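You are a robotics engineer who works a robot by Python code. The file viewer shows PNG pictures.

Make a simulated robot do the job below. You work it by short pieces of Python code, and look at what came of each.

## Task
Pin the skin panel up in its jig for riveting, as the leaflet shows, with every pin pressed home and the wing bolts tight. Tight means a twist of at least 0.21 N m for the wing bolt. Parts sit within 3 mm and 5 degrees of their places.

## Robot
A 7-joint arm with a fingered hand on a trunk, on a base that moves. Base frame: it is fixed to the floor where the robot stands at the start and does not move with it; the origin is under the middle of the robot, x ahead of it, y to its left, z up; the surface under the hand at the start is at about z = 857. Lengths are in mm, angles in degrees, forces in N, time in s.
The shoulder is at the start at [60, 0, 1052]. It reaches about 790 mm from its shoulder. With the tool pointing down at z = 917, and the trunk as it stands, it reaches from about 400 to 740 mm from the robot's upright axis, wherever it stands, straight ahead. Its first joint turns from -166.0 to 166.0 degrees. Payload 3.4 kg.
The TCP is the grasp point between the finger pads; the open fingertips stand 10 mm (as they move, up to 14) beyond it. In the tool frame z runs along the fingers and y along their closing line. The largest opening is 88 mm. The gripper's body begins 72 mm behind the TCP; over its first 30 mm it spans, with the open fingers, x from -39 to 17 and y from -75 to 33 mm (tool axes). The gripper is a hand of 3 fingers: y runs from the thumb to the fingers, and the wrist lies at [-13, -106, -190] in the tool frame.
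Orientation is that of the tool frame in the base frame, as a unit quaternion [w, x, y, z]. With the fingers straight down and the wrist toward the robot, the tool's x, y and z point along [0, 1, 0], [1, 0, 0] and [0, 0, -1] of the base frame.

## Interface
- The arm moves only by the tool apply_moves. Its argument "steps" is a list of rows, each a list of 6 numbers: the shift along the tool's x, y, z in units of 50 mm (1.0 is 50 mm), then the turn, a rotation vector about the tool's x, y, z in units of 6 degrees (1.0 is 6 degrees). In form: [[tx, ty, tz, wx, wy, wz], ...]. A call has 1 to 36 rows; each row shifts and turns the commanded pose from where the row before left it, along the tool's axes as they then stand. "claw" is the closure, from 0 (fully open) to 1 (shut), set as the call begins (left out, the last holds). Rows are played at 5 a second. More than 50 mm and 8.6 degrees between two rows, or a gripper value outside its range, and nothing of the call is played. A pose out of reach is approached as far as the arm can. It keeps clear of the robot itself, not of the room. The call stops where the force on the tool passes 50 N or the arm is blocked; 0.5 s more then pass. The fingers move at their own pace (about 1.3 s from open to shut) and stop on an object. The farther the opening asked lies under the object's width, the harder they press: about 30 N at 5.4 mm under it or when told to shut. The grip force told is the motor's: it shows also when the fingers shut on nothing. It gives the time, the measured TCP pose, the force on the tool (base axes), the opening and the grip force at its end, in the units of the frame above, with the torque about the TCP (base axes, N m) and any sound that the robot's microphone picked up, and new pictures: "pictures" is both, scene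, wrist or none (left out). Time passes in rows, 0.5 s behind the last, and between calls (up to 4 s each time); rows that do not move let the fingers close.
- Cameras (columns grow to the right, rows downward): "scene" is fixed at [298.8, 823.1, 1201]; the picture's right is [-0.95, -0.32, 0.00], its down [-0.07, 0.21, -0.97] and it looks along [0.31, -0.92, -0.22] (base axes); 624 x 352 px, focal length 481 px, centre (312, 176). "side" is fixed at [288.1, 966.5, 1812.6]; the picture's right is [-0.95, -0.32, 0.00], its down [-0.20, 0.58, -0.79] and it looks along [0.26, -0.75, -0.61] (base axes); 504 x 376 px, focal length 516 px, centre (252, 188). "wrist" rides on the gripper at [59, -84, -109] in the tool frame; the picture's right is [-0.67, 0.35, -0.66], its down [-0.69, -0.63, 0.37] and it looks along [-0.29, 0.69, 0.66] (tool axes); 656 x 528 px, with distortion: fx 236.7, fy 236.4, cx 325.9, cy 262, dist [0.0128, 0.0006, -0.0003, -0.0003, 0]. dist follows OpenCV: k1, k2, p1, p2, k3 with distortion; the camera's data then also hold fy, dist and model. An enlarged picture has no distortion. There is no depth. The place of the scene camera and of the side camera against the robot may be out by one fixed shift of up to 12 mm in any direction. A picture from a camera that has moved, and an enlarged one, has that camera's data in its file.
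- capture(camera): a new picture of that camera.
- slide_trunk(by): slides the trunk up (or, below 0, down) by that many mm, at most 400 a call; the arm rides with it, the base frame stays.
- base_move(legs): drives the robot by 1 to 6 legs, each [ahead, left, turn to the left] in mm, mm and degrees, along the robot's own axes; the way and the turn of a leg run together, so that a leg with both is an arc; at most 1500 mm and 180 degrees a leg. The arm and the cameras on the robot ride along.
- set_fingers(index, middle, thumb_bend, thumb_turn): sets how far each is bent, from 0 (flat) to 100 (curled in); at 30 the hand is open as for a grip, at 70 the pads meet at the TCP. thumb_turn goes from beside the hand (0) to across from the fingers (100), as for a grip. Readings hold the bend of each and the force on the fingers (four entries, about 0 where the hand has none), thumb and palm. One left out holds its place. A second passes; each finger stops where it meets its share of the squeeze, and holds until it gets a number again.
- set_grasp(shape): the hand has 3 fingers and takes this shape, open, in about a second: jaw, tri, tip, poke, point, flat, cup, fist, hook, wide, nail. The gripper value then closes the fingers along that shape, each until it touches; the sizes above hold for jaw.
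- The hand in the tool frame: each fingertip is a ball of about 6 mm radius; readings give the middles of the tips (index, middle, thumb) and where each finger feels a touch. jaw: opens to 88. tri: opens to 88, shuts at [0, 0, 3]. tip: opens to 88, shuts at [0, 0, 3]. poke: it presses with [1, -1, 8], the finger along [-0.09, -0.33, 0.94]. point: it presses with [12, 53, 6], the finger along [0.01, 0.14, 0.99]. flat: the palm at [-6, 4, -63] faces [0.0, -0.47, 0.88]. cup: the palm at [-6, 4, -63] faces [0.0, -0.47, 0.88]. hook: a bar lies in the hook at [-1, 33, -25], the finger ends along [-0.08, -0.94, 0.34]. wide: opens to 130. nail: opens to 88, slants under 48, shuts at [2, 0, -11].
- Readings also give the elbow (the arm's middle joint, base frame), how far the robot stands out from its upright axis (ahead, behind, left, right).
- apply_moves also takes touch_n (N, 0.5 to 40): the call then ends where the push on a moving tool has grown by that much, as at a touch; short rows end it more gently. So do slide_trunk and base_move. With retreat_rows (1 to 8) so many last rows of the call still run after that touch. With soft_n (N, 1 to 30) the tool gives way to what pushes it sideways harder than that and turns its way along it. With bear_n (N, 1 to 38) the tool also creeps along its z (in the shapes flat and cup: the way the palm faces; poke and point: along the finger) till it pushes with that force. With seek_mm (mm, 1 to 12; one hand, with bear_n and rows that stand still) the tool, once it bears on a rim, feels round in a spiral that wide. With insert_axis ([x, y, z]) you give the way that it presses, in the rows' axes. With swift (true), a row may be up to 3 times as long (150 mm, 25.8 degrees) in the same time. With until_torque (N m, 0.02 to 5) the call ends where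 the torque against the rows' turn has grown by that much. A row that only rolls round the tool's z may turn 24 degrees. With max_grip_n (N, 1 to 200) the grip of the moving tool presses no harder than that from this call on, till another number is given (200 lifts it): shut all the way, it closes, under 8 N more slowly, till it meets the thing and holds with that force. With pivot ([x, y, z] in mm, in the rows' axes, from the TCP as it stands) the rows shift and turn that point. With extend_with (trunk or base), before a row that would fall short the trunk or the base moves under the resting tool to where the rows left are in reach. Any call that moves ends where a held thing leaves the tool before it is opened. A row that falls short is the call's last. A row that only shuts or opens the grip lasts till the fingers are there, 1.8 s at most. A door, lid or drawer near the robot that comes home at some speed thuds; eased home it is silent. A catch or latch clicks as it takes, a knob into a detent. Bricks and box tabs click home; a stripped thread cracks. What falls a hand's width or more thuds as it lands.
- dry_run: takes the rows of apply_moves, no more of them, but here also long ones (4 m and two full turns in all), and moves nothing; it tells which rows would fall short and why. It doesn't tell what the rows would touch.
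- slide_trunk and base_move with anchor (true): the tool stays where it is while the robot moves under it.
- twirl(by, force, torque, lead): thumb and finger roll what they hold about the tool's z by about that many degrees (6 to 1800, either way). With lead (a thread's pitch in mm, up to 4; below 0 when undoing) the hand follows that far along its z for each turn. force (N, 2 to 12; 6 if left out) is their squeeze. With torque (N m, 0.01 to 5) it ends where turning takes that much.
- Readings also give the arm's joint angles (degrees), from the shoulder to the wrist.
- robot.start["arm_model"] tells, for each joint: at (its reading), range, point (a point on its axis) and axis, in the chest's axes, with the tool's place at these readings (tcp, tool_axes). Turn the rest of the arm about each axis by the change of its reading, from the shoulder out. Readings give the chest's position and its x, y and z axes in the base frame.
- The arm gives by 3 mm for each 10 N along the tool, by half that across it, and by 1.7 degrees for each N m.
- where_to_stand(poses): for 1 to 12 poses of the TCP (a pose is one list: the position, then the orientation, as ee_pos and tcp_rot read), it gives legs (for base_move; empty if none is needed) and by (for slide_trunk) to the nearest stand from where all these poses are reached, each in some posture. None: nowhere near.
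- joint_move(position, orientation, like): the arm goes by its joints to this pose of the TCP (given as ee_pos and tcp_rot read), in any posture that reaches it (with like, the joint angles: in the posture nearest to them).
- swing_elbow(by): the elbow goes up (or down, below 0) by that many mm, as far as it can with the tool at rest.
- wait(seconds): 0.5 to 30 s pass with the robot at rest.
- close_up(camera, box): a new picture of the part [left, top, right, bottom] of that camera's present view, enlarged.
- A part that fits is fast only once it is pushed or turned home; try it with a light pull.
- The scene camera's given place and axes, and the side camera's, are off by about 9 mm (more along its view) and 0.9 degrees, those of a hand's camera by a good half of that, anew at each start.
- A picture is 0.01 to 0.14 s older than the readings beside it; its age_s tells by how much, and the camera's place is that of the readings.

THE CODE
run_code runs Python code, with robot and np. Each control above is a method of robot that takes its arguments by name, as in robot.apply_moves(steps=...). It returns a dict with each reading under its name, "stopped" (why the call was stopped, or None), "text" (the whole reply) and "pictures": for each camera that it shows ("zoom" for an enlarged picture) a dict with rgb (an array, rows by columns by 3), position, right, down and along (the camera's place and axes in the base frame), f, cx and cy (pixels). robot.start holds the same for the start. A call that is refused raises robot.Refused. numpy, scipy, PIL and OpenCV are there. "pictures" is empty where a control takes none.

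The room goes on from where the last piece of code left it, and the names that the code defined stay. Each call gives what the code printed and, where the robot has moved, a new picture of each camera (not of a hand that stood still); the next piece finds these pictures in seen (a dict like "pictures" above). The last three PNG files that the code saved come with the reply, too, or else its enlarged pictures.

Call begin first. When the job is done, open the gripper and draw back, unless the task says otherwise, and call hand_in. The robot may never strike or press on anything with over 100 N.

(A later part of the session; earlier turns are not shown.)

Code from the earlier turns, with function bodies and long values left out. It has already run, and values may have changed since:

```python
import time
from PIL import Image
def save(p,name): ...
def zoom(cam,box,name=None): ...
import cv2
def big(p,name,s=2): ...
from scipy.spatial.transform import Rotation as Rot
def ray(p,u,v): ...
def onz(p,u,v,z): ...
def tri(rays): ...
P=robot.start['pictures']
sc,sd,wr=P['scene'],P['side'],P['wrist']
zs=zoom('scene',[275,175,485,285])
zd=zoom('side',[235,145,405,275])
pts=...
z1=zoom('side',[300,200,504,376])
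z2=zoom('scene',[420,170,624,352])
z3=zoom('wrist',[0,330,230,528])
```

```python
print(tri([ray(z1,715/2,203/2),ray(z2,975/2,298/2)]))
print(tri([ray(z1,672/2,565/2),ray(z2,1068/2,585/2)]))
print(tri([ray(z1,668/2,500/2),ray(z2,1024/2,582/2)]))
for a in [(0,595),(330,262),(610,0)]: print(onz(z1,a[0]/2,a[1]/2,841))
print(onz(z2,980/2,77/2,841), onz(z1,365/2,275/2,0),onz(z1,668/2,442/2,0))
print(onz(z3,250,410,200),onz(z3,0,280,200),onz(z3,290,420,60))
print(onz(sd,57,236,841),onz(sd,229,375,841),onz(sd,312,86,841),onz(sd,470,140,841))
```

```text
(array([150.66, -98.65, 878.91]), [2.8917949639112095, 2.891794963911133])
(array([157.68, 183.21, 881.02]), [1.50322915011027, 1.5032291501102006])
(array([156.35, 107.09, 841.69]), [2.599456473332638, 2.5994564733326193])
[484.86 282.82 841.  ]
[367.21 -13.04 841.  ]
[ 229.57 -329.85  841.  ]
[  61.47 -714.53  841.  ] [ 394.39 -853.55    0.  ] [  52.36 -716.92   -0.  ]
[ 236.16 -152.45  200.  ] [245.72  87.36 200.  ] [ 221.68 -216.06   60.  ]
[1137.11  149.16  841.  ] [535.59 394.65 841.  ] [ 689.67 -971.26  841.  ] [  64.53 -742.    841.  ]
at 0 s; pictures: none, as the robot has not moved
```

```python
TH=-22.1
def Rz(a): return Rot.from_euler('z',a,degrees=True).as_matrix()
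RW=Rz(TH)
def W(n,u,z): return RW@np.array([n,u,z],float)
def toW(X): return (RW.T@np.asarray(X,float).T).T
R0=np.array([[0,1,0],[1,0,0],[0,0,-1.]])
def RT(yaw=0,tilt=0,roll=0):
    # yaw relative to bench normal; tilt>0: fingers point outward (toward tool +y); roll about tool y
    return Rz(TH+yaw)@R0@Rot.from_euler('x',-tilt,degrees=True).as_matrix()@Rot.from_euler('y',roll,degrees=True).as_matrix()
def q2R(q): return Rot.from_quat([q[1],q[2],q[3],q[0]]).as_matrix()
def R2q(R):
    q=Rot.from_matrix(R).as_quat(); return [float(q[3]),float(q[0]),float(q[1]),float(q[2])]
S={'r':robot.start}
def upd(r):
    if 'ee_pos' in r: S['r']=r
    return r
def pose(): return np.array(S['r']['ee_pos'],float), q2R(S['r']['tcp_rot'])
def ypr(R):
    M=R0.T@Rz(-TH)@R
    e=Rot.from_matrix(M).as_euler('ZXY',degrees=True); return np.array([-e[0],-e[1],e[2]])
def st(r=None,tag=''):
    r=r or S['r']
    print(tag,'W',toW(r['ee_pos']).round(1),'ypr',ypr(q2R(r['tcp_rot'])).round(1),'F',toW(r['ft_force']).round(1),'M',toW(r['moment']).round(2),'w',r['grip_width'],'gf',r['grasp_force'],'stop:',r['stopped'], r.get('sound',''))
def rows_between(p0,Ra,p1,Rb,step=35,astep=7,n=None):
    rv=Rot.from_matrix(Ra.T@Rb).as_rotvec()
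    if n is None: n=max(1,int(np.ceil(np.linalg.norm(p1-p0)/step)),int(np.ceil(np.degrees(np.linalg.norm(rv))/astep)))
    rows=[];R=Ra.copy();dR=Rot.from_rotvec(rv/n).as_matrix()
    for i in range(n):
        rows.append([float(x) for x in list(R.T@(p1-p0)/n/50)+list(np.degrees(rv)/n/6)]);R=R@dR
    return rows
print(RT(0,20)[:,2], ypr(RT(10,20,5)))
r=upd(robot.base_move(legs=[[0,0,TH]])); print(r['text']); st()
```

```text
[ 0.32 -0.13 -0.94] [10. 20.  5.]
clock: 1.4
ee_pos: [408.1, -223.8, 1113.9]
tcp_rot: [0.0, 0.83, 0.558, 0.0]
ft_force: [-0.1, 0.8, 0.0]
moment: [0.01, 0.0, 0.01]
grip_width: 87.6
grasp_force: 0.2
shape: jaw
bend: [30.0, 30.0, 30.0, 97.0]
finger forces: [0.0, 0.0, 0.0, 0.0, 0.0, 0.1]
fingertips: [[5.2, 49.3, 1.9], [-9.3, 49.6, 3.3], [0.3, -49.8, 1.0]]
joint angles: [6.6, -9.4, -5.3, 107.8, 9.0, 45.5, -16.4]
elbow: [45.8, -20.6, 1315.9]
trunk travel left (down, up): [-525.0, 65.0]
robot x, y, heading: [0.8, 0.2, -22.3]
stands out: [526.0, 278.0, 279.0, 279.0]
chest position: [0.8, 0.6, 1052.1]
chest axes: [[0.9259, -0.3779, 0.0004], [0.3779, 0.9259, -0.0004], [-0.0002, 0.0005, 1.0]]
 W [ 462.3  -53.8 1113.9] ypr [-0.1 -0.   0. ] F [-0.4  0.7  0. ] M [0.01 0.   0.01] w 87.6 gf 0.2 stop: None
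at 1 s; pictures: scene, wrist, side
```

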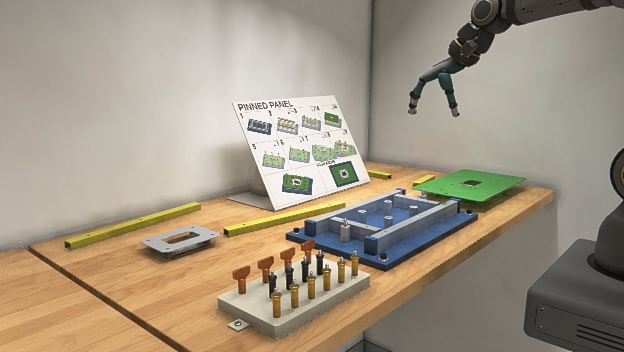

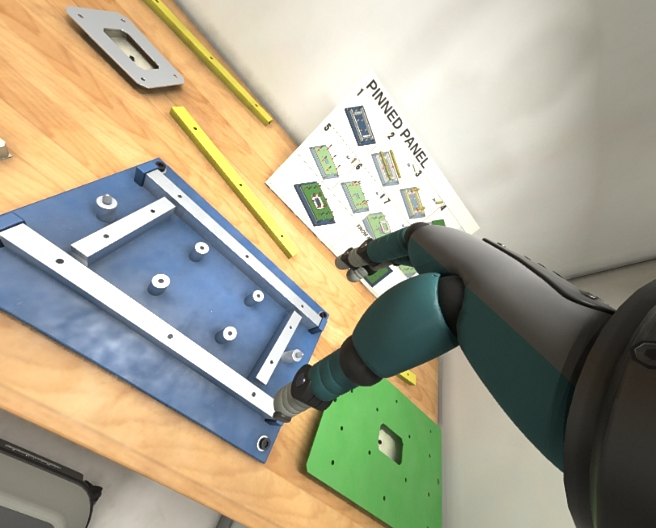

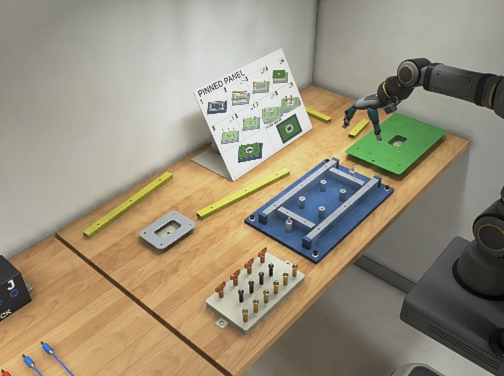

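```python
def mv(rows,**kw):
    r=None
    for i in range(0,len(rows),36):
        r=upd(robot.apply_moves(steps=rows[i:i+36],**kw))
        if r['stopped']: break
    return r
def go(p,R=None,step=30,astep=6,fix=0,settle=0,**kw):
    p0,Ra=pose(); R=Ra if R is None else R
    r=mv(rows_between(p0,Ra,np.asarray(p,float),R,step,astep)+[[0]*6]*settle,**kw)
    for k in range(fix):
        if r['stopped']: break
        p0,Ra=pose()
        e=np.linalg.norm(p0-p); ea=np.degrees(Rot.from_matrix(Ra.T@R).magnitude())
        if e<0.25 and ea<0.2: break
        r=mv(rows_between(p0,Ra,np.asarray(p,float),R,step,astep)+[[0]*6],**kw)
    if r['stopped']: print('STOPPED',r['stopped'])
    return r
def gw(n,u,z,yaw=0,tilt=0,roll=0,**kw): return go(W(n,u,z),RT(yaw,tilt,roll),**kw)
CAL={'wrist':np.zeros(7),'scene':np.zeros(7),'side':np.zeros(7)}
def camRT(p,c=None):
    c=CAL[p['cam']] if c is None else c
    R=np.array([p['right'],p['down'],p['along']],float).T
    U,_,Vt=np.linalg.svd(R);R=U@Vt
    return np.array(p['position'],float)+R@c[:3], R@Rot.from_rotvec(np.radians(c[3:6])).as_matrix(), 1+c[6]/100
def proj(p,X,c=None):
    o,R,s=camRT(p,c); Y=(np.asarray(X,float)-o)@R
    x=Y[...,0]/Y[...,2]*s;y=Y[...,1]/Y[...,2]*s
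    if p.get('dist') is not None:
        k1,k2,p1,p2,k3=p['dist'];r2=x*x+y*y;k=1+k1*r2+k2*r2*r2+k3*r2**3
        x,y=x*k+2*p1*x*y+p2*(r2+2*x*x),y*k+p1*(r2+2*y*y)+2*p2*x*y
    return np.stack([p['f']*x+p['cx']-0.5,p.get('fy',p['f'])*y+p['cy']-0.5],-1)
def ray(p,u,v,c=None):
    u=u+.5;v=v+.5
    x=(u-p['cx'])/p['f']; y=(v-p['cy'])/p.get('fy',p['f'])
    if p.get('dist') is not None:
        K=np.array([[p['f'],0,p['cx']],[0,p.get('fy',p['f']),p['cy']],[0,0,1.]])
        x,y=cv2.undistortPoints(np.array([[[u,v]]],float),K,np.array(p['dist'],float))[0,0]
    o,R,s=camRT(p,c); d=R@np.array([x/s,y/s,1]); return o,d/np.linalg.norm(d)
def cap(cam):
    r=robot.capture(camera=cam); p=r['pictures'][cam]; p['cam']=cam; p['tcp']=pose(); return p
def zoom(cam,box,name=None):
    r=robot.close_up(camera=cam,box=[int(round(b)) for b in box]); p=r['pictures']['zoom'];p['cam']=cam; p['tcp']=pose()
    if name: save(p,name)
    return p
SZ={'wrist':(656,528),'scene':(624,352),'side':(504,376)}
def zoomat(full,X,k=6):
    cam=full['cam'];w,h=SZ[cam];u,v=proj(full,X)
    bw,bh=w/k,h/k
    l=min(max(u-bw/2,0),w-bw);t=min(max(v-bh/2,0),h-bh)
    return zoom(cam,[l,t,l+bw,t+bh])
def ortho(p,c,half,res,ax=None):
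    # top view about point c (base frame); image up = +n, image left = +u
    hn,hu=(half,half) if np.isscalar(half) else half
    a=np.arange(-hn,hn+res/2,res);b=np.arange(-hu,hu+res/2,res)
    en,eu=(RW[:,0],RW[:,1]) if ax is None else ax
    X=np.asarray(c)+(-a)[:,None,None]*en+(-b)[None,:,None]*eu
    uv=proj(p,X).astype(np.float32)
    return cv2.remap(p['rgb'],uv[...,0],uv[...,1],cv2.INTER_CUBIC),X
def show(im,name): Image.fromarray(im).save(name)
r=gw(560,-60,1020,settle=1); st()
r=mv([[0]*6]*2); st()
r=gw(560,-60,1020,settle=1); st()
t=time.time();f=cap('wrist');print(time.time()-t);print({a:b for a,b in f.items() if a!='rgb'})
t=time.time();z=zoomat(f,W(518,-18,887));print(time.time()-t);print({a:b for a,b in z.items() if a!='rgb'})
im,_=ortho(f,W(518,-18,887),(130,210),0.4);show(im,'a.png')
```

```text
W [ 560.3  -57.7 1020.6] ypr [-0.1 -0.1 -0.1] F [ 0.5  0.9 -0.3] M [-0.02  0.03 -0.02] w 87.6 gf 0.0 stop: None 
 W [ 560.4  -57.8 1020.2] ypr [-0.1 -0.1 -0.1] F [-0.2  0.4  0.5] M [-0.    0.01 -0.01] w 87.6 gf 0.1 stop: None 
 W [ 559.1  -61.2 1020.1] ypr [-0.1 -0.1 -0.1] F [ 0.1 -0.5  0.3] M [ 0.02 -0.01 -0.04] w 87.6 gf 0.0 stop: None 
1.4210584163665771
{'position': array([ 440.1, -181.3, 1130.1]), 'right': array([ 0.07, -0.75,  0.66]), 'down': array([-0.84, -0.4 , -0.37]), 'along': array([ 0.54, -0.53, -0.66]), 'f': 236.7, 'cx': 325.9, 'cy': 262.0, 'fy': 236.4, 'dist': array([ 0.01,  0.  , -0.  , -0.  ,  0.  ]), 'model': 'radial', 'age_s': 0.048, 'cam': 'wrist', 'tcp': (array([ 495. , -267. , 1020.1]), array([[ 0.38,  0.93, -0.  ],
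       [ 0.93, -0.38, -0.  ],
       [-0.  , -0.  , -1.  ]]))}
0.8922724723815918
{'position': array([ 440.1, -181.3, 1130.1]), 'right': array([ 0.07, -0.75,  0.66]), 'down': array([-0.84, -0.4 , -0.37]), 'along': array([ 0.54, -0.53, -0.66]), 'f': 1423.9, 'cx': 1318.3, 'cy': -268.4, 'age_s': 0.048, 'cam': 'wrist', 'tcp': (array([ 495. , -267. , 1020.1]), array([[ 0.38,  0.93, -0.  ],
       [ 0.93, -0.38, -0.  ],
       [-0.  , -0.  , -1.  ]]))}
at 4 s; pictures: scene, wrist, side, a.png
```

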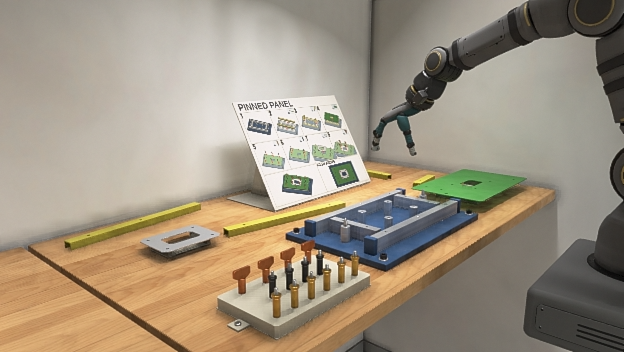

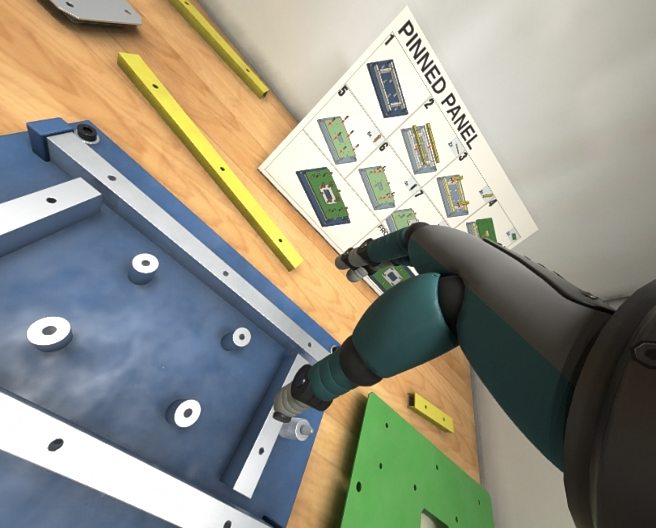

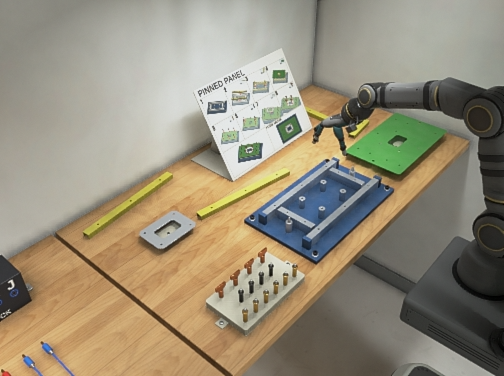

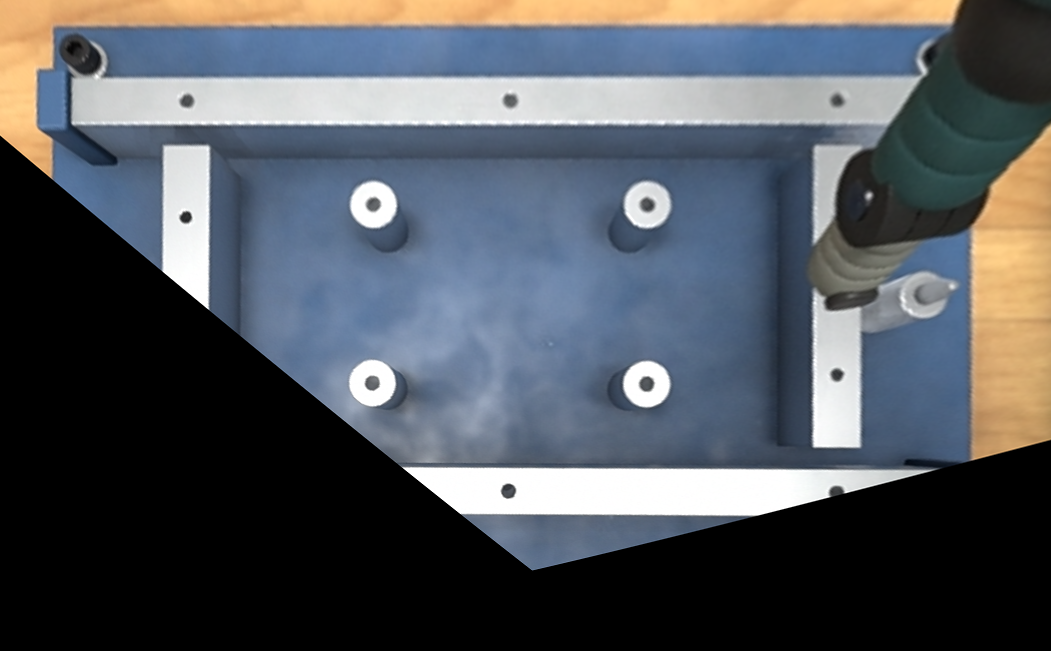

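```python
from scipy import ndimage as ndi, optimize as opt
def findcircle(p,c,rr=(2.0,3.4),search=7,res=0.1,sign=1,ret=False):
    half=search+rr[1]+2
    im,X=ortho(p,c,half,res)
    g=ndi.gaussian_filter(im.astype(float).mean(2),1.5)
    gy,gx=np.gradient(g)
    mag=np.hypot(gx,gy); s=1/(mag+np.percentile(mag,90)+1e-3); gx2,gy2=gx*s,gy*s
    best=(-1e9,)
    N=g.shape[0];m=int(search/res);h=N//2
    for r in np.arange(rr[0],rr[1]+1e-6,0.15):
        R=r/res;k=int(R+4);yy,xx=np.mgrid[-k:k+1,-k:k+1];d=np.hypot(xx,yy)+1e-9
        w=np.exp(-(d-R)**2/2/1.2**2);w/=w.sum()
        sc=sign*(cv2.filter2D(gx2,-1,w*xx/d)+cv2.filter2D(gy2,-1,w*yy/d))
        sub=sc[h-m:h+m+1,h-m:h+m+1];i,j=np.unravel_index(sub.argmax(),sub.shape)
        if sub[i,j]>best[0]: best=(sub[i,j],i+h-m,j+h-m,R)
    sc,ci,cj,R=best
    for it in range(2):
        a=np.linspace(0,2*np.pi,72,endpoint=False);t=np.linspace(-0.6/res,0.6/res,49)
        I=ci+np.sin(a)[:,None]*(R+t);J=cj+np.cos(a)[:,None]*(R+t)
        G=sign*(ndi.map_coordinates(gx,[I,J],order=1)*np.cos(a)[:,None]+ndi.map_coordinates(gy,[I,J],order=1)*np.sin(a)[:,None])
        k=G.argmax(1);pi=I[np.arange(72),k];pj=J[np.arange(72),k]
        f=opt.least_squares(lambda q:np.hypot(pi-q[0],pj-q[1])-q[2],[ci,cj,R],loss='cauchy',f_scale=0.7)
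        ci,cj,R=f.x
    rms=np.median(np.abs(f.fun))*res
    Xc=X[0,0]-ci*res*RW[:,0]-cj*res*RW[:,1]
    vis=im.copy();cv2.circle(vis,(int(cj*16),int(ci*16)),int(R*16),(255,0,0),1,cv2.LINE_AA,4)
    return dict(X=Xc,r=R*res,score=sc,rms=rms,vis=vis,uv=proj(p,Xc))
def tile(ims,name,cols=7,s=None):
    h=max(i.shape[0] for i in ims);w=max(i.shape[1] for i in ims);rows=-(-len(ims)//cols)
    T=np.zeros((rows*h,min(cols,len(ims))*w,3),np.uint8)
    for k,i in enumerate(ims): T[k//cols*h:k//cols*h+i.shape[0],k%cols*w:k%cols*w+i.shape[1]]=i
    if s: T=cv2.resize(T,None,fx=s,fy=s,interpolation=cv2.INTER_AREA)
    show(T,name)
JC=np.array([530.,-13.])
JH={}
for nm,a in (('F',-78),('B',78)):
    for i,b in enumerate((130,0,-130)): JH[nm+str(i+1)]=(a,b,0)
JH.update(sL1=(-31,130,0),sL2=(31,130,0),sR1=(-31,-130,0),sR2=(31,-130,0),p1=(-35.5,54.5,2),p2=(35.5,54.5,2),p3=(-35.5,-54.5,2),p4=(35.5,-54.5,2))
JX={k:W(JC[0]+a,JC[1]+b,887+c) for k,(a,b,c) in JH.items()}
OBS=[];VIEW=[]
def inview(f,X,m=14):
    o,R,_=camRT(f); Y=(X-o)@R
    if Y[2]<20: return False
    u,v=proj(f,X);w,h=SZ[f['cam']];return m<u<w-m and m<v<h-m
def hidden(f,X):
    u,v=proj(f,X)
    poly=np.array([[265,420],[280,375],[345,335],[375,295],[325,268],[340,240],[415,215],[490,232],[615,295],[656,270],[656,528],[560,528],[555,470],[455,358],[375,392],[300,430]],np.float32)
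    return cv2.pointPolygonTest(poly,(float(u),float(v)),True)>-6
def survey(names=None,search=6):
    f=cap('wrist');vi=len(VIEW);VIEW.append(dict(r=S['r'],f=f));ims=[];zs=[]
    for k in (names or JX):
        X=JX[k]
        if not inview(f,X) or hidden(f,X): continue
        z=None
        for q in zs:
            u,v=proj(q,X)
            if 70<u<586 and 70<v<458: z=q
        if z is None: z=zoomat(f,X,4);zs.append(z)
        d=findcircle(z,X,search=search)
        ok=d['score']>0.35 and d['rms']<0.12
        cv2.putText(d['vis'],k+('' if ok else ' X'),(5,25),0,0.9,(255,0,0),2);ims.append(d['vis'])
        if ok: OBS.append(dict(k=k,vi=vi,p={a:b for a,b in z.items() if a!='rgb'},uv=d['uv'],X=d['X'],r=d['r']))
    return ims
ims=survey();tile(ims,'a.png',s=0.6)
for o in OBS: print(o['k'],toW(o['X']),round(o['r'],2))
```

```text
F2 [451.8  -11.17 887.  ] 3.16
B1 [607.9  117.55 887.  ] 2.84
B2 [607.98 -11.87 887.  ] 2.96
B3 [ 608.19 -142.75  887.  ] 2.92
sL2 [561.38 117.86 887.  ] 2.46
sR1 [ 498.3  -142.54  887.  ] 2.74
p1 [494.87  42.94 889.  ] 3.11
p2 [565.71  42.55 889.  ] 3.08
p3 [494.46 -65.92 889.  ] 3.18
p4 [565.66 -66.12 889.  ] 3.08
at 4 s; pictures: a.png
```

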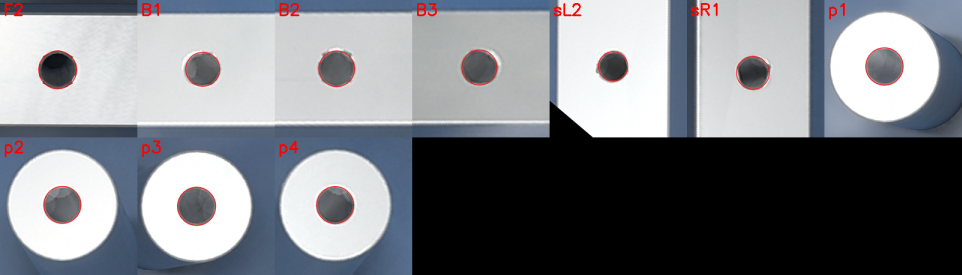

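```python
allims=[]
for v in [(540,0,1070,0,0,0),(540,-130,965,0,0,0),(570,40,965,0,0,0),(560,-40,1010,45,0,0),(520,-20,1020,75,0,0),(540,-40,1020,0,0,0),(540,-60,1010,-45,0,0)]:
    r=gw(*v,settle=3);st(tag=str(v));print('   ',r['joint angles'],r['trunk travel left (down, up)'])
    if r['stopped']: break
    allims+=survey(search=7)
tile(allims,'a.png',cols=12,s=0.4)
```

```text
(540, 0, 1070, 0, 0, 0) W [ 540.6   -0.5 1070.9] ypr [-0.1 -0.1 -0.1] F [ 1.  -0.9 -0.1] M [-0.02  0.04  0.03] w 87.6 gf 0.1 stop: None 
    [-2.6, 7.2, -4.8, 97.4, 2.8, 38.5, -3.6] [-525.0, 65.0]
(540, -130, 965, 0, 0, 0) W [ 538.3 -131.5  961.7] ypr [0.1 0.4 0.3] F [1.1 0.7 0.3] M [ 0.   -0.03  0.01] w 87.6 gf 0.0 stop: None 
    [20.1, 19.2, -1.3, 102.7, 31.6, 26.1, -45.8] [-525.0, 65.0]
(570, 40, 965, 0, 0, 0) W [572.6  40.6 965.3] ypr [-0.1 -0.1 -0.1] F [ 0.1 -0.3  0.7] M [ 0.01 -0.01  0.  ] w 87.6 gf 0.1 stop: None 
    [-16.2, 21.0, -14.3, 100.2, 6.1, 22.7, -0.5] [-525.0, 65.0]
(560, -40, 1010, 45, 0, 0) W [ 559.2  -40.3 1009.4] ypr [45.4  0.3 -0.1] F [-0.5  0.4 -0.4] M [-0.02  0.    0.05] w 87.6 gf 0.0 stop: None 
    [24.8, 26.8, 11.6, 83.1, 33.1, 55.4, -76.2] [-525.0, 65.0]
(520, -20, 1020, 75, 0, 0) W [ 519.3  -18.4 1020.1] ypr [74.9 -0.1 -0. ] F [ 0.4 -0.1 -0.3] M [0.02 0.03 0.02] w 87.6 gf 0.0 stop: None 
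    [27.4, 29.5, 16.7, 77.7, 29.9, 74.6, -96.1] [-525.0, 65.0]
(540, -40, 1020, 0, 0, 0) W [ 540.4  -40.5 1022. ] ypr [-0.2 -0.3  0.2] F [-0.1 -0.1 -0.3] M [-0.02  0.    0.  ] w 87.6 gf 0.0 stop: None 
    [9.4, 10.5, 1.3, 102.7, 9.6, 30.8, -14.8] [-525.0, 65.0]
(540, -60, 1010, -45, 0, 0) W [ 541.   -60.1 1008.4] ypr [-44.8  -0.1   0. ] F [ 0.6 -0.1 -0.1] M [ 0.02 -0.    0.02] w 87.6 gf 0.0 stop: None 
    [-13.9, 15.2, -15.1, 99.3, -32.0, 43.1, 64.3] [-525.0, 65.0]
at 20 s; pictures: scene, wrist, side, a.png
```

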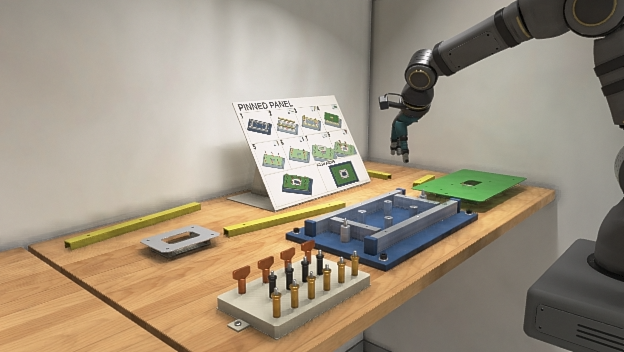

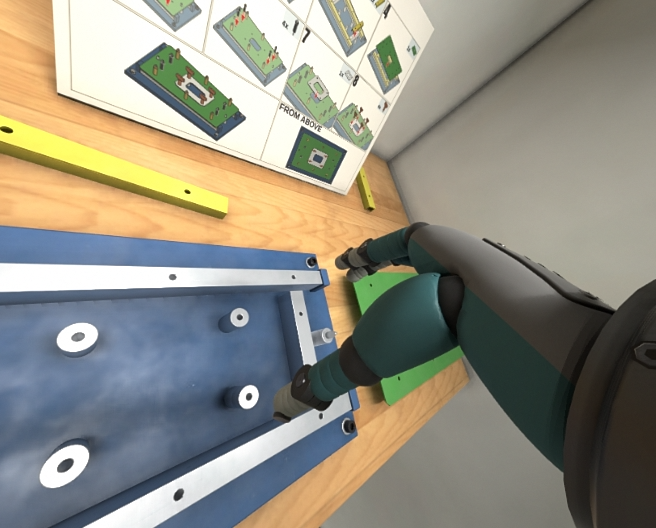

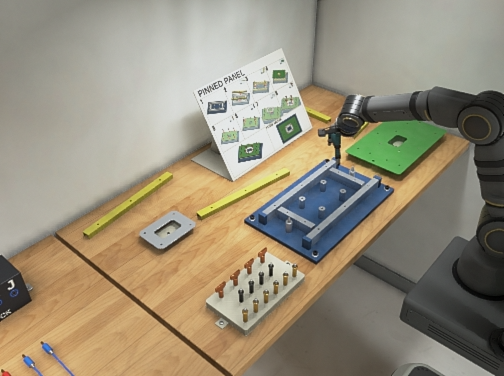

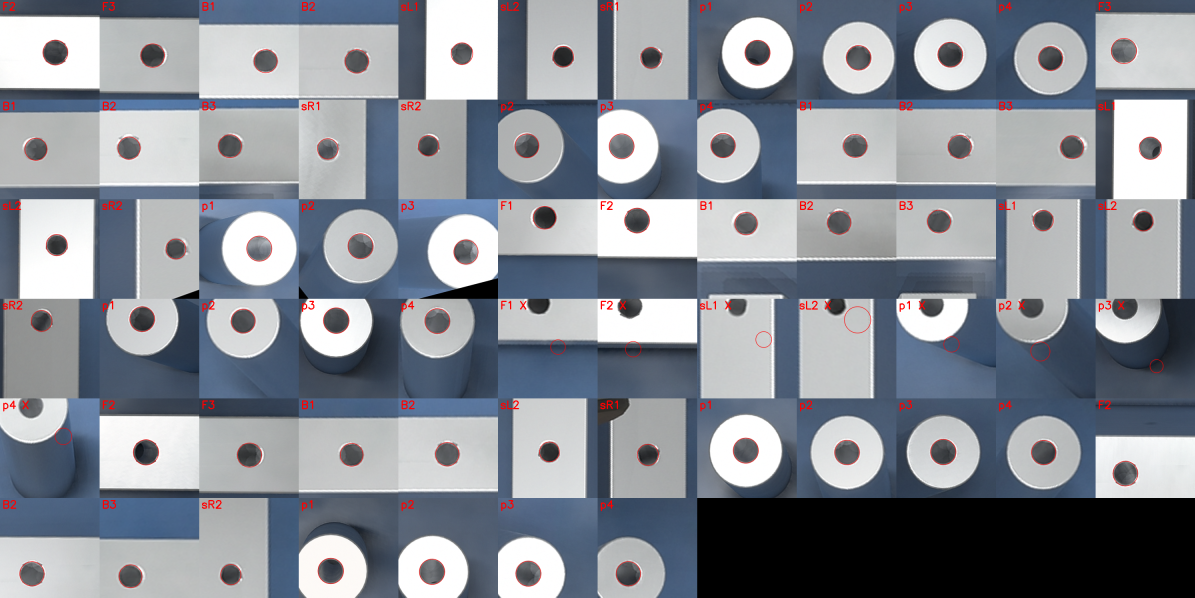

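```python
def ba(obs,fixf=True,verbose=True):
    names=sorted({o['k'] for o in obs})
    x0=np.concatenate([CAL['wrist']]+[JX[k] for k in names])
    def res(x):
        c=x[:7].copy();out=[]
        for o in obs:
            X=x[7+3*names.index(o['k']):][:3]
            oo,d=ray(o['p'],*o['uv'],c=c);e=(X-oo)-d*((X-oo)@d);out.append(e)
        return np.concatenate(out+[[x[6]*(100 if fixf else 0.1)],x[:3]*0.01])
    f=opt.least_squares(res,x0,loss='soft_l1',f_scale=0.5)
    e=f.fun[:3*len(obs)].reshape(-1,3)
    if verbose:
        print('cal',f.x[:7],'rms',np.sqrt((e**2).sum(1).mean()))
        for vi in sorted({o['vi'] for o in obs}):
            m=[i for i,o in enumerate(obs) if o['vi']==vi];print(vi,len(m),toW(e[m].mean(0)),np.sqrt(((e[m]-e[m].mean(0))**2).sum(1).mean()).round(2))
    return f.x[:7],{k:f.x[7+3*i:][:3] for i,k in enumerate(names)}
c,XX=ba(OBS)
for k in XX: print(k,toW(XX[k]))
c2,_=ba(OBS,fixf=False)
```

```text
cal [ 36.58 -23.04 -38.39   1.07  -0.21   0.92  -0.  ] rms 0.6528983062993376
0 10 [-0.77 -0.35 -0.41] 0.55
1 11 [0.19 0.1  0.19] 0.54
2 9 [ 0.32 -0.47  0.05] 0.35
3 9 [-0.04 -0.24  0.13] 0.25
4 12 [-0.2   0.22  0.07] 0.43
6 10 [ 0.31  0.19 -0.03] 0.36
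7 8 [-0.02  0.39 -0.19] 0.32
B1 [605.93 120.18 956.36]
B2 [606.62  -4.62 953.55]
B3 [ 606.58 -130.25  952.18]
F1 [456.79 180.7  880.4 ]
F2 [456.37  -4.29 952.11]
F3 [ 455.31 -129.35  951.41]
p1 [497.64  47.84 955.58]
p2 [565.41  47.64 956.86]
p3 [497.29 -56.76 953.99]
p4 [565.3  -56.75 955.61]
sL1 [501.94 120.6  954.5 ]
sL2 [561.63 120.55 955.29]
sR1 [ 501.21 -130.59  949.94]
sR2 [ 561.29 -130.14  951.61]
cal [ 40.1  -24.59 -40.79   1.25  -0.02   0.94  -1.24] rms 0.6300547061804953
0 10 [-0.82 -0.33 -0.39] 0.47
1 11 [0.23 0.05 0.17] 0.42
2 9 [ 0.32 -0.45  0.09] 0.31
3 9 [-0.06 -0.17  0.11] 0.36
4 12 [-0.2   0.18  0.02] 0.41
6 10 [ 0.28  0.18 -0.04] 0.35
7 8 [-0.05  0.38 -0.16] 0.35
at 20 s; pictures: none, as the robot has not moved
```

```python
def ba(obs,fixf=True,verbose=True,prior=0.01):
    names=sorted({o['k'] for o in obs})
    x0=np.concatenate([CAL['wrist']]+[JX[k] for k in names])
    def res(x):
        c=x[:7].copy();out=[]
        for o in obs:
            X=x[7+3*names.index(o['k']):][:3]
            oo,d=ray(o['p'],*o['uv'],c=c);e=(X-oo)-d*((X-oo)@d);out.append(e)
        return np.concatenate(out+[[x[6]*(100 if fixf else 0.1)],x[:3]*prior]+[0.01*(x[7:]-x0[7:])])
    f=opt.least_squares(res,x0,loss='soft_l1',f_scale=0.5)
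    e=f.fun[:3*len(obs)].reshape(-1,3)
    if verbose:
        print('cal',f.x[:7],'rms',np.sqrt((e**2).sum(1).mean()))
        for vi in sorted({o['vi'] for o in obs}):
            m=[i for i,o in enumerate(obs) if o['vi']==vi];print(vi,len(m),toW(e[m].mean(0)),np.sqrt(((e[m]-e[m].mean(0))**2).sum(1).mean()).round(2))
    return f.x[:7],{k:f.x[7+3*i:][:3] for i,k in enumerate(names)}
c,XX=ba(OBS,prior=0.15,verbose=False);print(c);CAL['wrist']=c;JX.update(XX)
allims=[]
for v in [(560,-40,1000,0,25,0),(540,-40,1000,0,-20,0),(560,-10,1000,0,0,22),(560,-70,1000,0,0,-22),(540,-20,1020,70,0,0),(560,-40,1020,0,0,0)]:
    r=gw(*v,settle=3);st(tag=str(v));print('   ',r['joint angles'],r['trunk travel left (down, up)'])
    if r['stopped']: break
    allims+=survey(search=7)
tile(allims,'a.png',cols=12,s=0.4)
c,XX=ba(OBS)
for k in XX: print(k,toW(XX[k]))
c2,_=ba(OBS,fixf=False)
```

```text
[-0.75 -2.17 -0.72  1.16 -0.26  0.85 -0.  ]
(560, -40, 1000, 0, 25, 0) W [ 559.2  -40.6 1001. ] ypr [ 0.  25.1 -0.2] F [-0.5 -0.2  0. ] M [0.01 0.03 0.03] w 87.6 gf 0.0 stop: None 
    [-57.0, 22.4, -72.8, 122.8, -54.0, -27.6, 63.7] [-525.0, 65.0]
(540, -40, 1000, 0, -20, 0) W [539.7 -38.2 998.3] ypr [  0.2 -20.2  -0. ] F [ 0.5  0.9 -0.4] M [ 0.01 -0.01 -0.02] w 87.6 gf 0.1 stop: None 
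    [-38.5, 44.9, -70.8, 81.9, -128.1, -68.5, 145.2] [-525.0, 65.0]
(560, -10, 1000, 0, 0, 22) W [ 563.2  -11.1 1001.3] ypr [-0.2 -0.  22.1] F [ 1.   0.1 -1.2] M [ 0.02 -0.02  0.02] w 87.8 gf 0.1 stop: None 
    [-35.0, 32.3, -61.7, 99.0, -103.0, -54.8, 128.8] [-525.0, 65.0]
(560, -70, 1000, 0, 0, -22) W [ 557.1  -68.8 1002.2] ypr [ -0.2   0.  -22.1] F [ 0.4  0.5 -0.1] M [-0.02  0.01 -0.04] w 87.8 gf 0.0 stop: None 
    [-59.0, 42.6, -80.8, 102.4, -128.3, -32.8, 134.7] [-525.0, 65.0]
(540, -20, 1020, 70, 0, 0) W [ 539.7  -19.6 1017.8] ypr [70.2 -0.1  0.2] F [0.5 0.1 0. ] M [0.02 0.02 0.03] w 87.8 gf 0.0 stop: None 
    [-14.3, 38.8, -46.3, 73.9, -116.3, -87.5, 74.3] [-525.0, 65.0]
(560, -40, 1020, 0, 0, 0) W [ 560.6  -41.3 1020.7] ypr [0.1 0.3 0.1] F [ 0.  -0.3  0.1] M [0.01 0.   0.01] w 87.8 gf 0.1 stop: None 
    [-47.4, 30.9, -70.8, 97.8, -123.3, -43.4, 135.4] [-525.0, 65.0]
cal [-1.6  -3.04 -0.02  0.93 -0.38  0.63 -0.  ] rms 0.8340401342729287
0 10 [-0.57 -0.06 -0.3 ] 0.42
1 11 [0.59 0.31 0.29] 0.64
2 9 [ 0.53 -0.57  0.18] 0.33
3 9 [-0.07 -0.11  0.1 ] 0.34
4 12 [0.08 0.72 0.37] 0.52
6 10 [0.92 0.06 0.2 ] 0.3
7 8 [-0.16  0.29 -0.08] 0.24
8 5 [-0.   -0.32  0.11] 0.33
9 10 [-0.72  0.7  -0.21] 0.42
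10 8 [-0.65 -0.31 -0.27] 0.33
11 9 [-0.49  0.26 -0.31] 0.35
12 11 [-0.05 -0.51 -0.32] 0.44
13 9 [ 0.67 -0.53  0.13] 0.27
B1 [605.8  121.25 897.52]
B2 [606.47  -3.64 895.74]
B3 [ 606.76 -129.18  894.83]
F1 [455.99  92.37 932.1 ]
F2 [455.99  -3.85 895.03]
F3 [ 455.94 -128.4   895.6 ]
p1 [497.26  48.42 898.47]
p2 [565.17  48.44 898.93]
p3 [497.23 -55.97 897.16]
p4 [565.48 -56.07 897.44]
sL1 [501.5  121.04 897.2 ]
sL2 [560.89 121.06 897.9 ]
sR1 [ 500.62 -128.13  895.88]
sR2 [ 561.75 -129.21  894.37]
cal [-1.64 -2.96  0.19  0.95 -0.37  0.63 -0.14] rms 0.8333271409011698
0 10 [-0.58 -0.06 -0.3 ] 0.42
1 11 [0.6  0.3  0.29] 0.63
2 9 [ 0.52 -0.56  0.18] 0.33
3 9 [-0.07 -0.1   0.1 ] 0.35
4 12 [0.08 0.71 0.36] 0.51
6 10 [0.92 0.05 0.2 ] 0.3
7 8 [-0.16  0.29 -0.08] 0.24
8 5 [-0.   -0.31  0.12] 0.34
9 10 [-0.72  0.69 -0.22] 0.43
10 8 [-0.65 -0.31 -0.27] 0.33
11 9 [-0.5   0.26 -0.31] 0.36
12 11 [-0.05 -0.52 -0.33] 0.46
13 9 [ 0.66 -0.53  0.14] 0.27
at 35 s; pictures: scene, wrist, side, a.png
```

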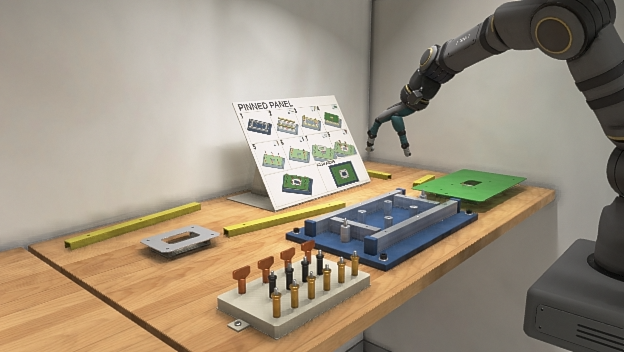

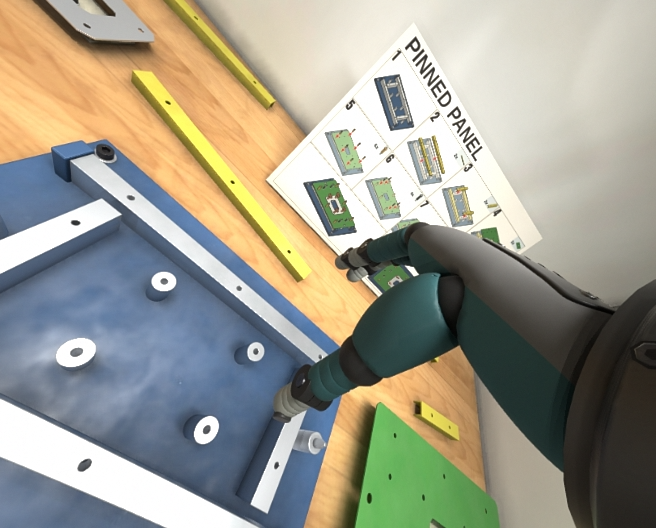

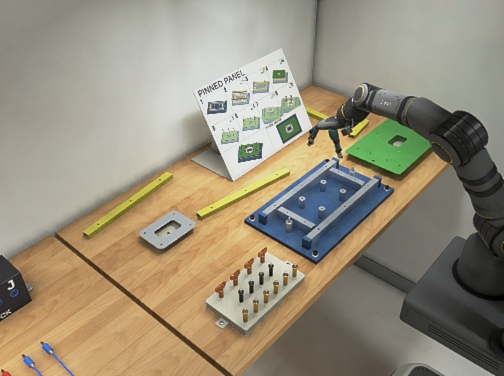

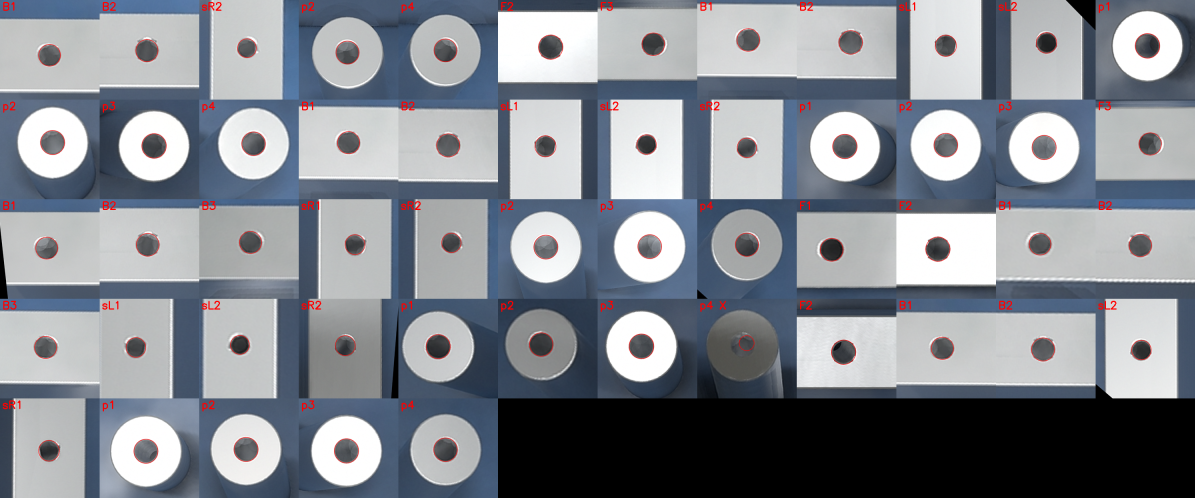

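```python
JH={}
for nm,a in (('F',-75),('B',75)):
    for i,b in enumerate((125,0,-125)): JH[nm+str(i+1)]=(a,b,0)
JH.update(sL1=(-30,125,0),sL2=(30,125,0),sR1=(-30,-125,0),sR2=(30,-125,0),p1=(-34,52,2),p2=(34,52,2),p3=(-34,-52,2),p4=(34,-52,2))
def jigpt(J,l): return W(J[0],J[1],J[2])+Rz(TH+J[3])@np.asarray(l,float)
def ba2(obs,sp=0.5,sa=0.12,freef=False):
    vs=sorted({o['vi'] for o in obs})
    x0=np.concatenate([CAL['wrist'],[531,-4,896,0],[2,1],np.zeros(6*len(vs))])
    pre=[]
    for o in obs:
        pre.append(o)
    def res(x):
        c=x[:7];J=x[7:11];out=[]
        for o in obs:
            l=np.array(JH[o['k']],float);l[:2]*=x[12]
            if l[2]: l[2]=x[11]
            X=jigpt(J,l);dv=x[13+6*vs.index(o['vi']):][:6];t=o['p']['tcp'][0]
            X=X-dv[:3]-np.cross(np.radians(dv[3:]),X-t)
            out.append((proj(o['p'],X,c)-o['uv'])/o['p']['f']*np.linalg.norm(X-o['p']['position'])/0.12)
        dv=x[13:].reshape(-1,6)
        return np.concatenate(out+[[x[6]*(0.1 if freef else 100)],(dv[:,:3]/sp).ravel(),(dv[:,3:]/sa).ravel()])
    f=opt.least_squares(res,x0,loss='soft_l1',f_scale=2,x_scale='jac')
    cov=np.linalg.inv(f.jac.T@f.jac)
    print('cal',f.x[:7],'J',f.x[7:11],'post,scale',f.x[11],round(f.x[12],4),'rms',np.sqrt((f.fun[:2*len(obs)]**2).mean())*0.12)
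    print('sd',np.sqrt(np.diag(cov))[:13])
    return f.x,vs
x,vs=ba2(OBS,freef=True)
x,vs=ba2(OBS)
print(x[13:].reshape(-1,6))
CAL['wrist']=x[:7].copy();J=x[7:11].copy();JX={k:jigpt(J,l) for k,l in JH.items()}
r=upd(robot.joint_move(position=list(W(540,-20,1100)),orientation=R2q(RT()),like=[0,5,0,97,0,38,0]));st();print(r['joint angles'])
```

```text
cal [-1.92 -4.82  0.85  0.52 -0.23  0.4  -0.05] J [531.63  -4.09 896.39  -0.16] post,scale 2.5884894845905047 0.9982 rms 0.027673685607306504
sd [0.55 0.49 0.67 0.1  0.07 0.1  0.05 0.37 0.36 0.93 0.14 0.05 0.  ]
cal [-1.94 -4.82  0.8   0.52 -0.23  0.4  -0.  ] J [531.63  -4.09 896.39  -0.16] post,scale 2.591899187705383 0.9981 rms 0.02874654576235529
sd [0.55 0.49 0.67 0.1  0.07 0.1  0.01 0.37 0.36 0.93 0.14 0.05 0.  ]
[[-0.23  0.13 -1.12  0.01  0.03 -0.05]
 [ 0.99  0.7   1.63  0.   -0.01  0.  ]
 [ 0.14 -0.72  0.57 -0.01 -0.08  0.03]
 [-0.62 -0.17  0.52 -0.02  0.    0.13]
 [-0.13  0.65  0.82 -0.   -0.04 -0.01]
 [ 1.11 -0.2  -0.2  -0.05 -0.07 -0.02]
 [ 0.23  0.38  0.46  0.01  0.    0.01]
 [-0.24 -0.36  0.25 -0.06  0.05  0.01]
 [-0.19  0.95 -0.54  0.02  0.03 -0.09]
 [-0.45 -0.15 -0.6  -0.    0.08 -0.  ]
 [-0.69  0.07 -0.09  0.12 -0.05 -0.05]
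 [-0.   -0.39 -1.48 -0.06  0.07  0.  ]
 [ 0.55 -0.68 -0.27 -0.07 -0.06  0.03]]
 W [ 540.9  -19.5 1101.1] ypr [ 0.1  0.  -0.2] F [-0.8  0.6  0.1] M [-0.01 -0.04 -0.01] w 87.8 gf 0.0 stop: None 
[-1.7, 6.6, -7.2, 92.7, 5.8, 43.9, -8.2]
at 38 s; pictures: scene, wrist, side
```

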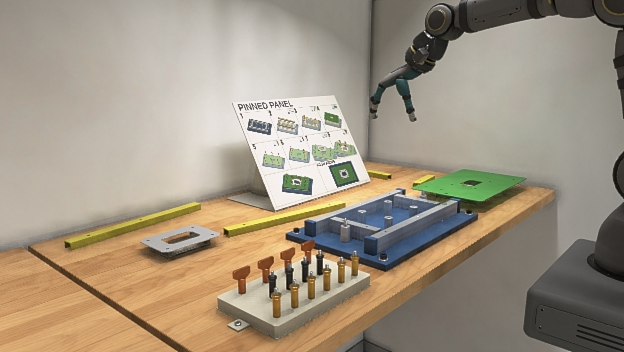

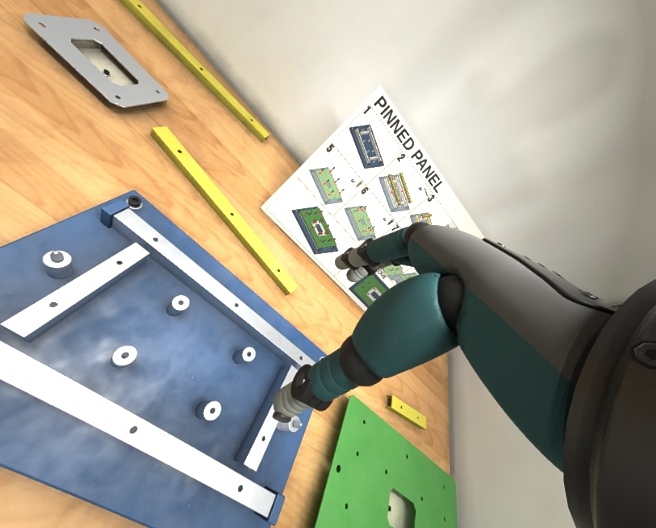

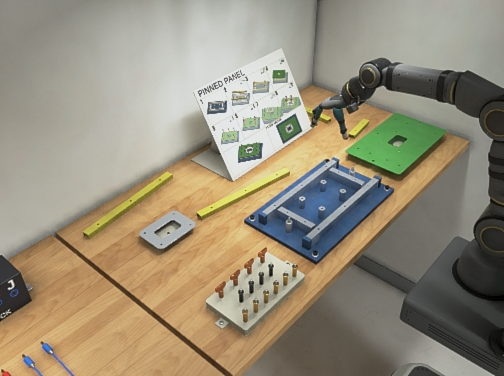

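```python
x,vs=ba2(OBS,sp=0.8,sa=0.06)
CAL['wrist']=x[:7].copy();J=x[7:11].copy()
for k in ('p1','p2','p3','p4'): JH[k]=(JH[k][0],JH[k][1],2.5)
JX={k:jigpt(J,l) for k,l in JH.items()}
zs['cam']='scene';zd['cam']='side'
m={'hF1':'F1','hF2':'F2','hF3':'F3','hB1':'B1','hB2':'B2','hB3':'B3'}
FO={'scene':[],'side':[]}
for ci,(cam,z) in enumerate((('scene',zs),('side',zd))):
    ob=[(m.get(k,k),(np.array(v[ci])+.5)/2-.5) for k,v in pts.items() if m.get(k,k) in JX]
    def res(c): return np.concatenate([(proj(z,JX[k],np.r_[c,0])-uv)/0.5 for k,uv in ob]+[c[:3]/10,c[3:]/0.9])
    f=opt.least_squares(res,np.zeros(6));CAL[cam]=np.r_[f.x,0];print(cam,f.x,np.abs(f.fun).max())
    full=cap(cam);ims=[]
    for k in JX:
        zz=zoomat(full,JX[k],6);d=findcircle(zz,JX[k],search=3);ims.append(d['vis'])
        if d['score']>0.3: FO[cam].append((k,{a:b for a,b in zz.items() if a!='rgb'},d['uv']))
    def res(c): return np.concatenate([(proj(p,JX[k],np.r_[c,0])-uv)/0.4 for k,p,uv in FO[cam]]+[c[:3]/10,c[3:]/0.9])
    f=opt.least_squares(res,CAL[cam][:6],loss='soft_l1');CAL[cam]=np.r_[f.x,0];print(cam,len(FO[cam]),f.x,np.abs(f.fun).max())
    tile(ims,'ab'[ci]+'.png',cols=7,s=0.6)
full=cap('side');z=zoom('side',[70,60,480,368])
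im,_=ortho(z,W(680,0,868),(380,720),1.0);show(im,'c.png')
```

```text
cal [-1.85 -4.81  0.83  0.54 -0.25  0.39 -0.  ] J [531.59  -4.11 896.55  -0.13] post,scale 2.5932374089159507 0.9974 rms 0.031486976364110755
sd [0.82 0.67 0.99 0.08 0.05 0.08 0.01 0.53 0.54 1.36 0.11 0.05 0.01]
scene [-13.71  -8.43   5.38   0.11  -0.42  -0.12] 1.3711387858354818
scene 14 [-14.05  -8.26   6.27   0.14  -0.39  -0.09] 1.4048699497887676
side [-1.4  -8.63  4.79  0.02 -0.5   0.32] 0.8627645253336873
side 14 [-0.61 -7.49  5.8   0.08 -0.52  0.36] 0.7488126400416546
at 38 s; pictures: a.png, b.png, c.png
```

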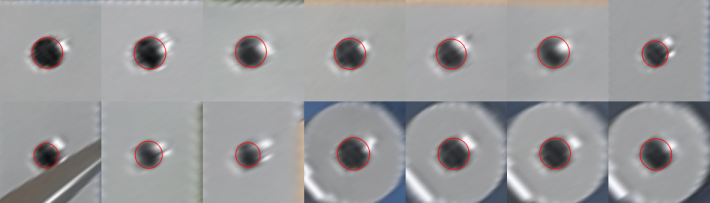

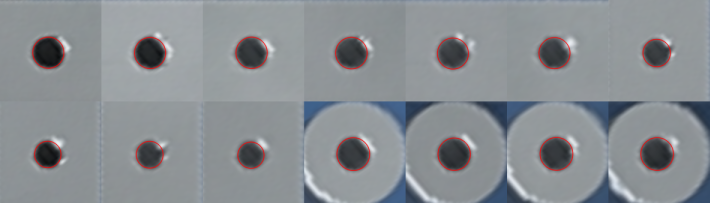

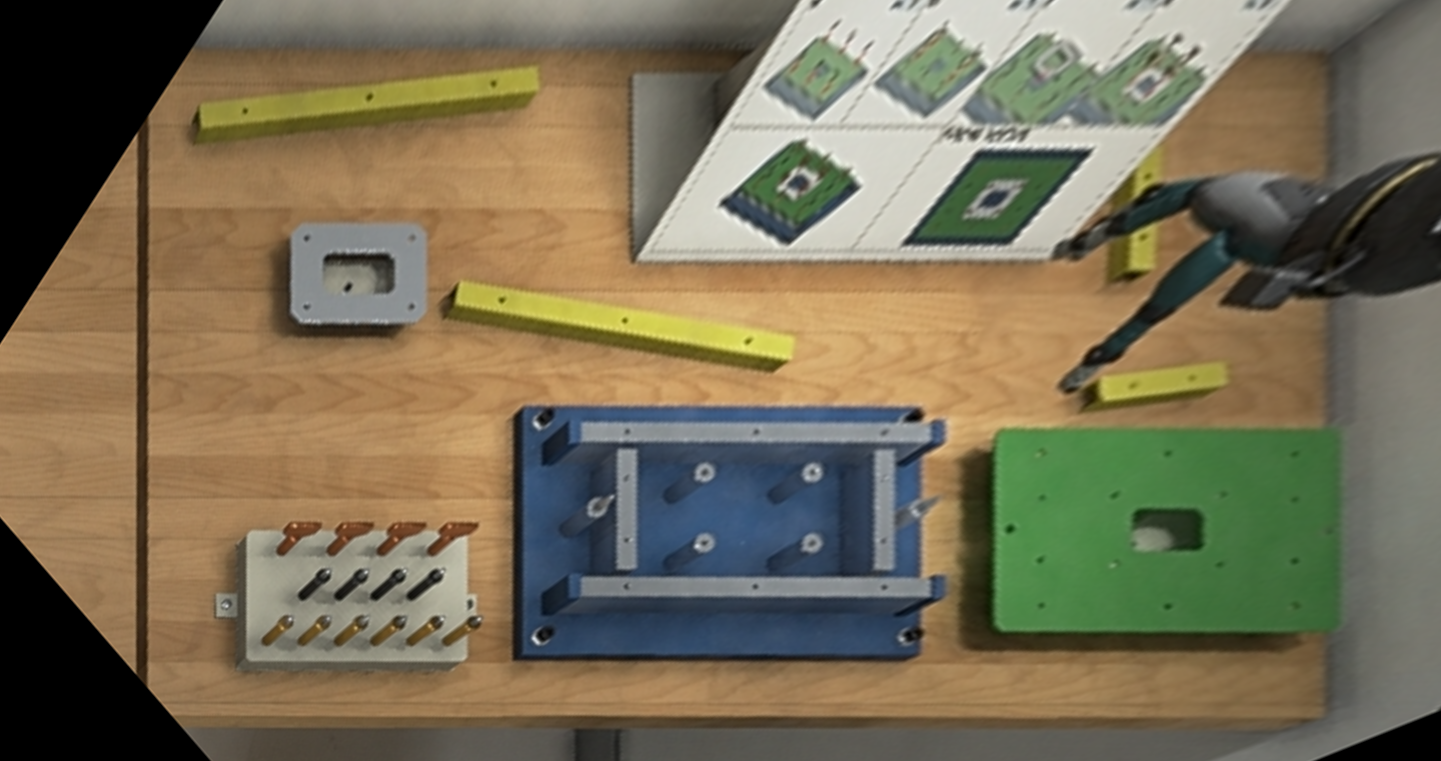

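```python
fs=cap('scene');fd=cap('side');fw=cap('wrist')
za=zoomat(fs,W(760,255,862),6);zb=zoomat(fs,W(785,365,868),5);zc=zoomat(fs,W(750,-400,865),6);ze=zoomat(fs,W(600,165,890),6)
tile([za['rgb'],zb['rgb'],zc['rgb'],ze['rgb']],'a.png',cols=2)
zz=zoomat(fd,W(740,95,868),4);im,_=ortho(zz,W(740,95,868),(60,190),0.3);show(im,'b.png')
zz=zoomat(fd,W(531,-4,896),3);im,_=ortho(zz,jigpt(J,(0,0,0)),(110,195),0.3);show(im,'c.png')
```

```text
at 38 s; pictures: a.png, b.png, c.png
```

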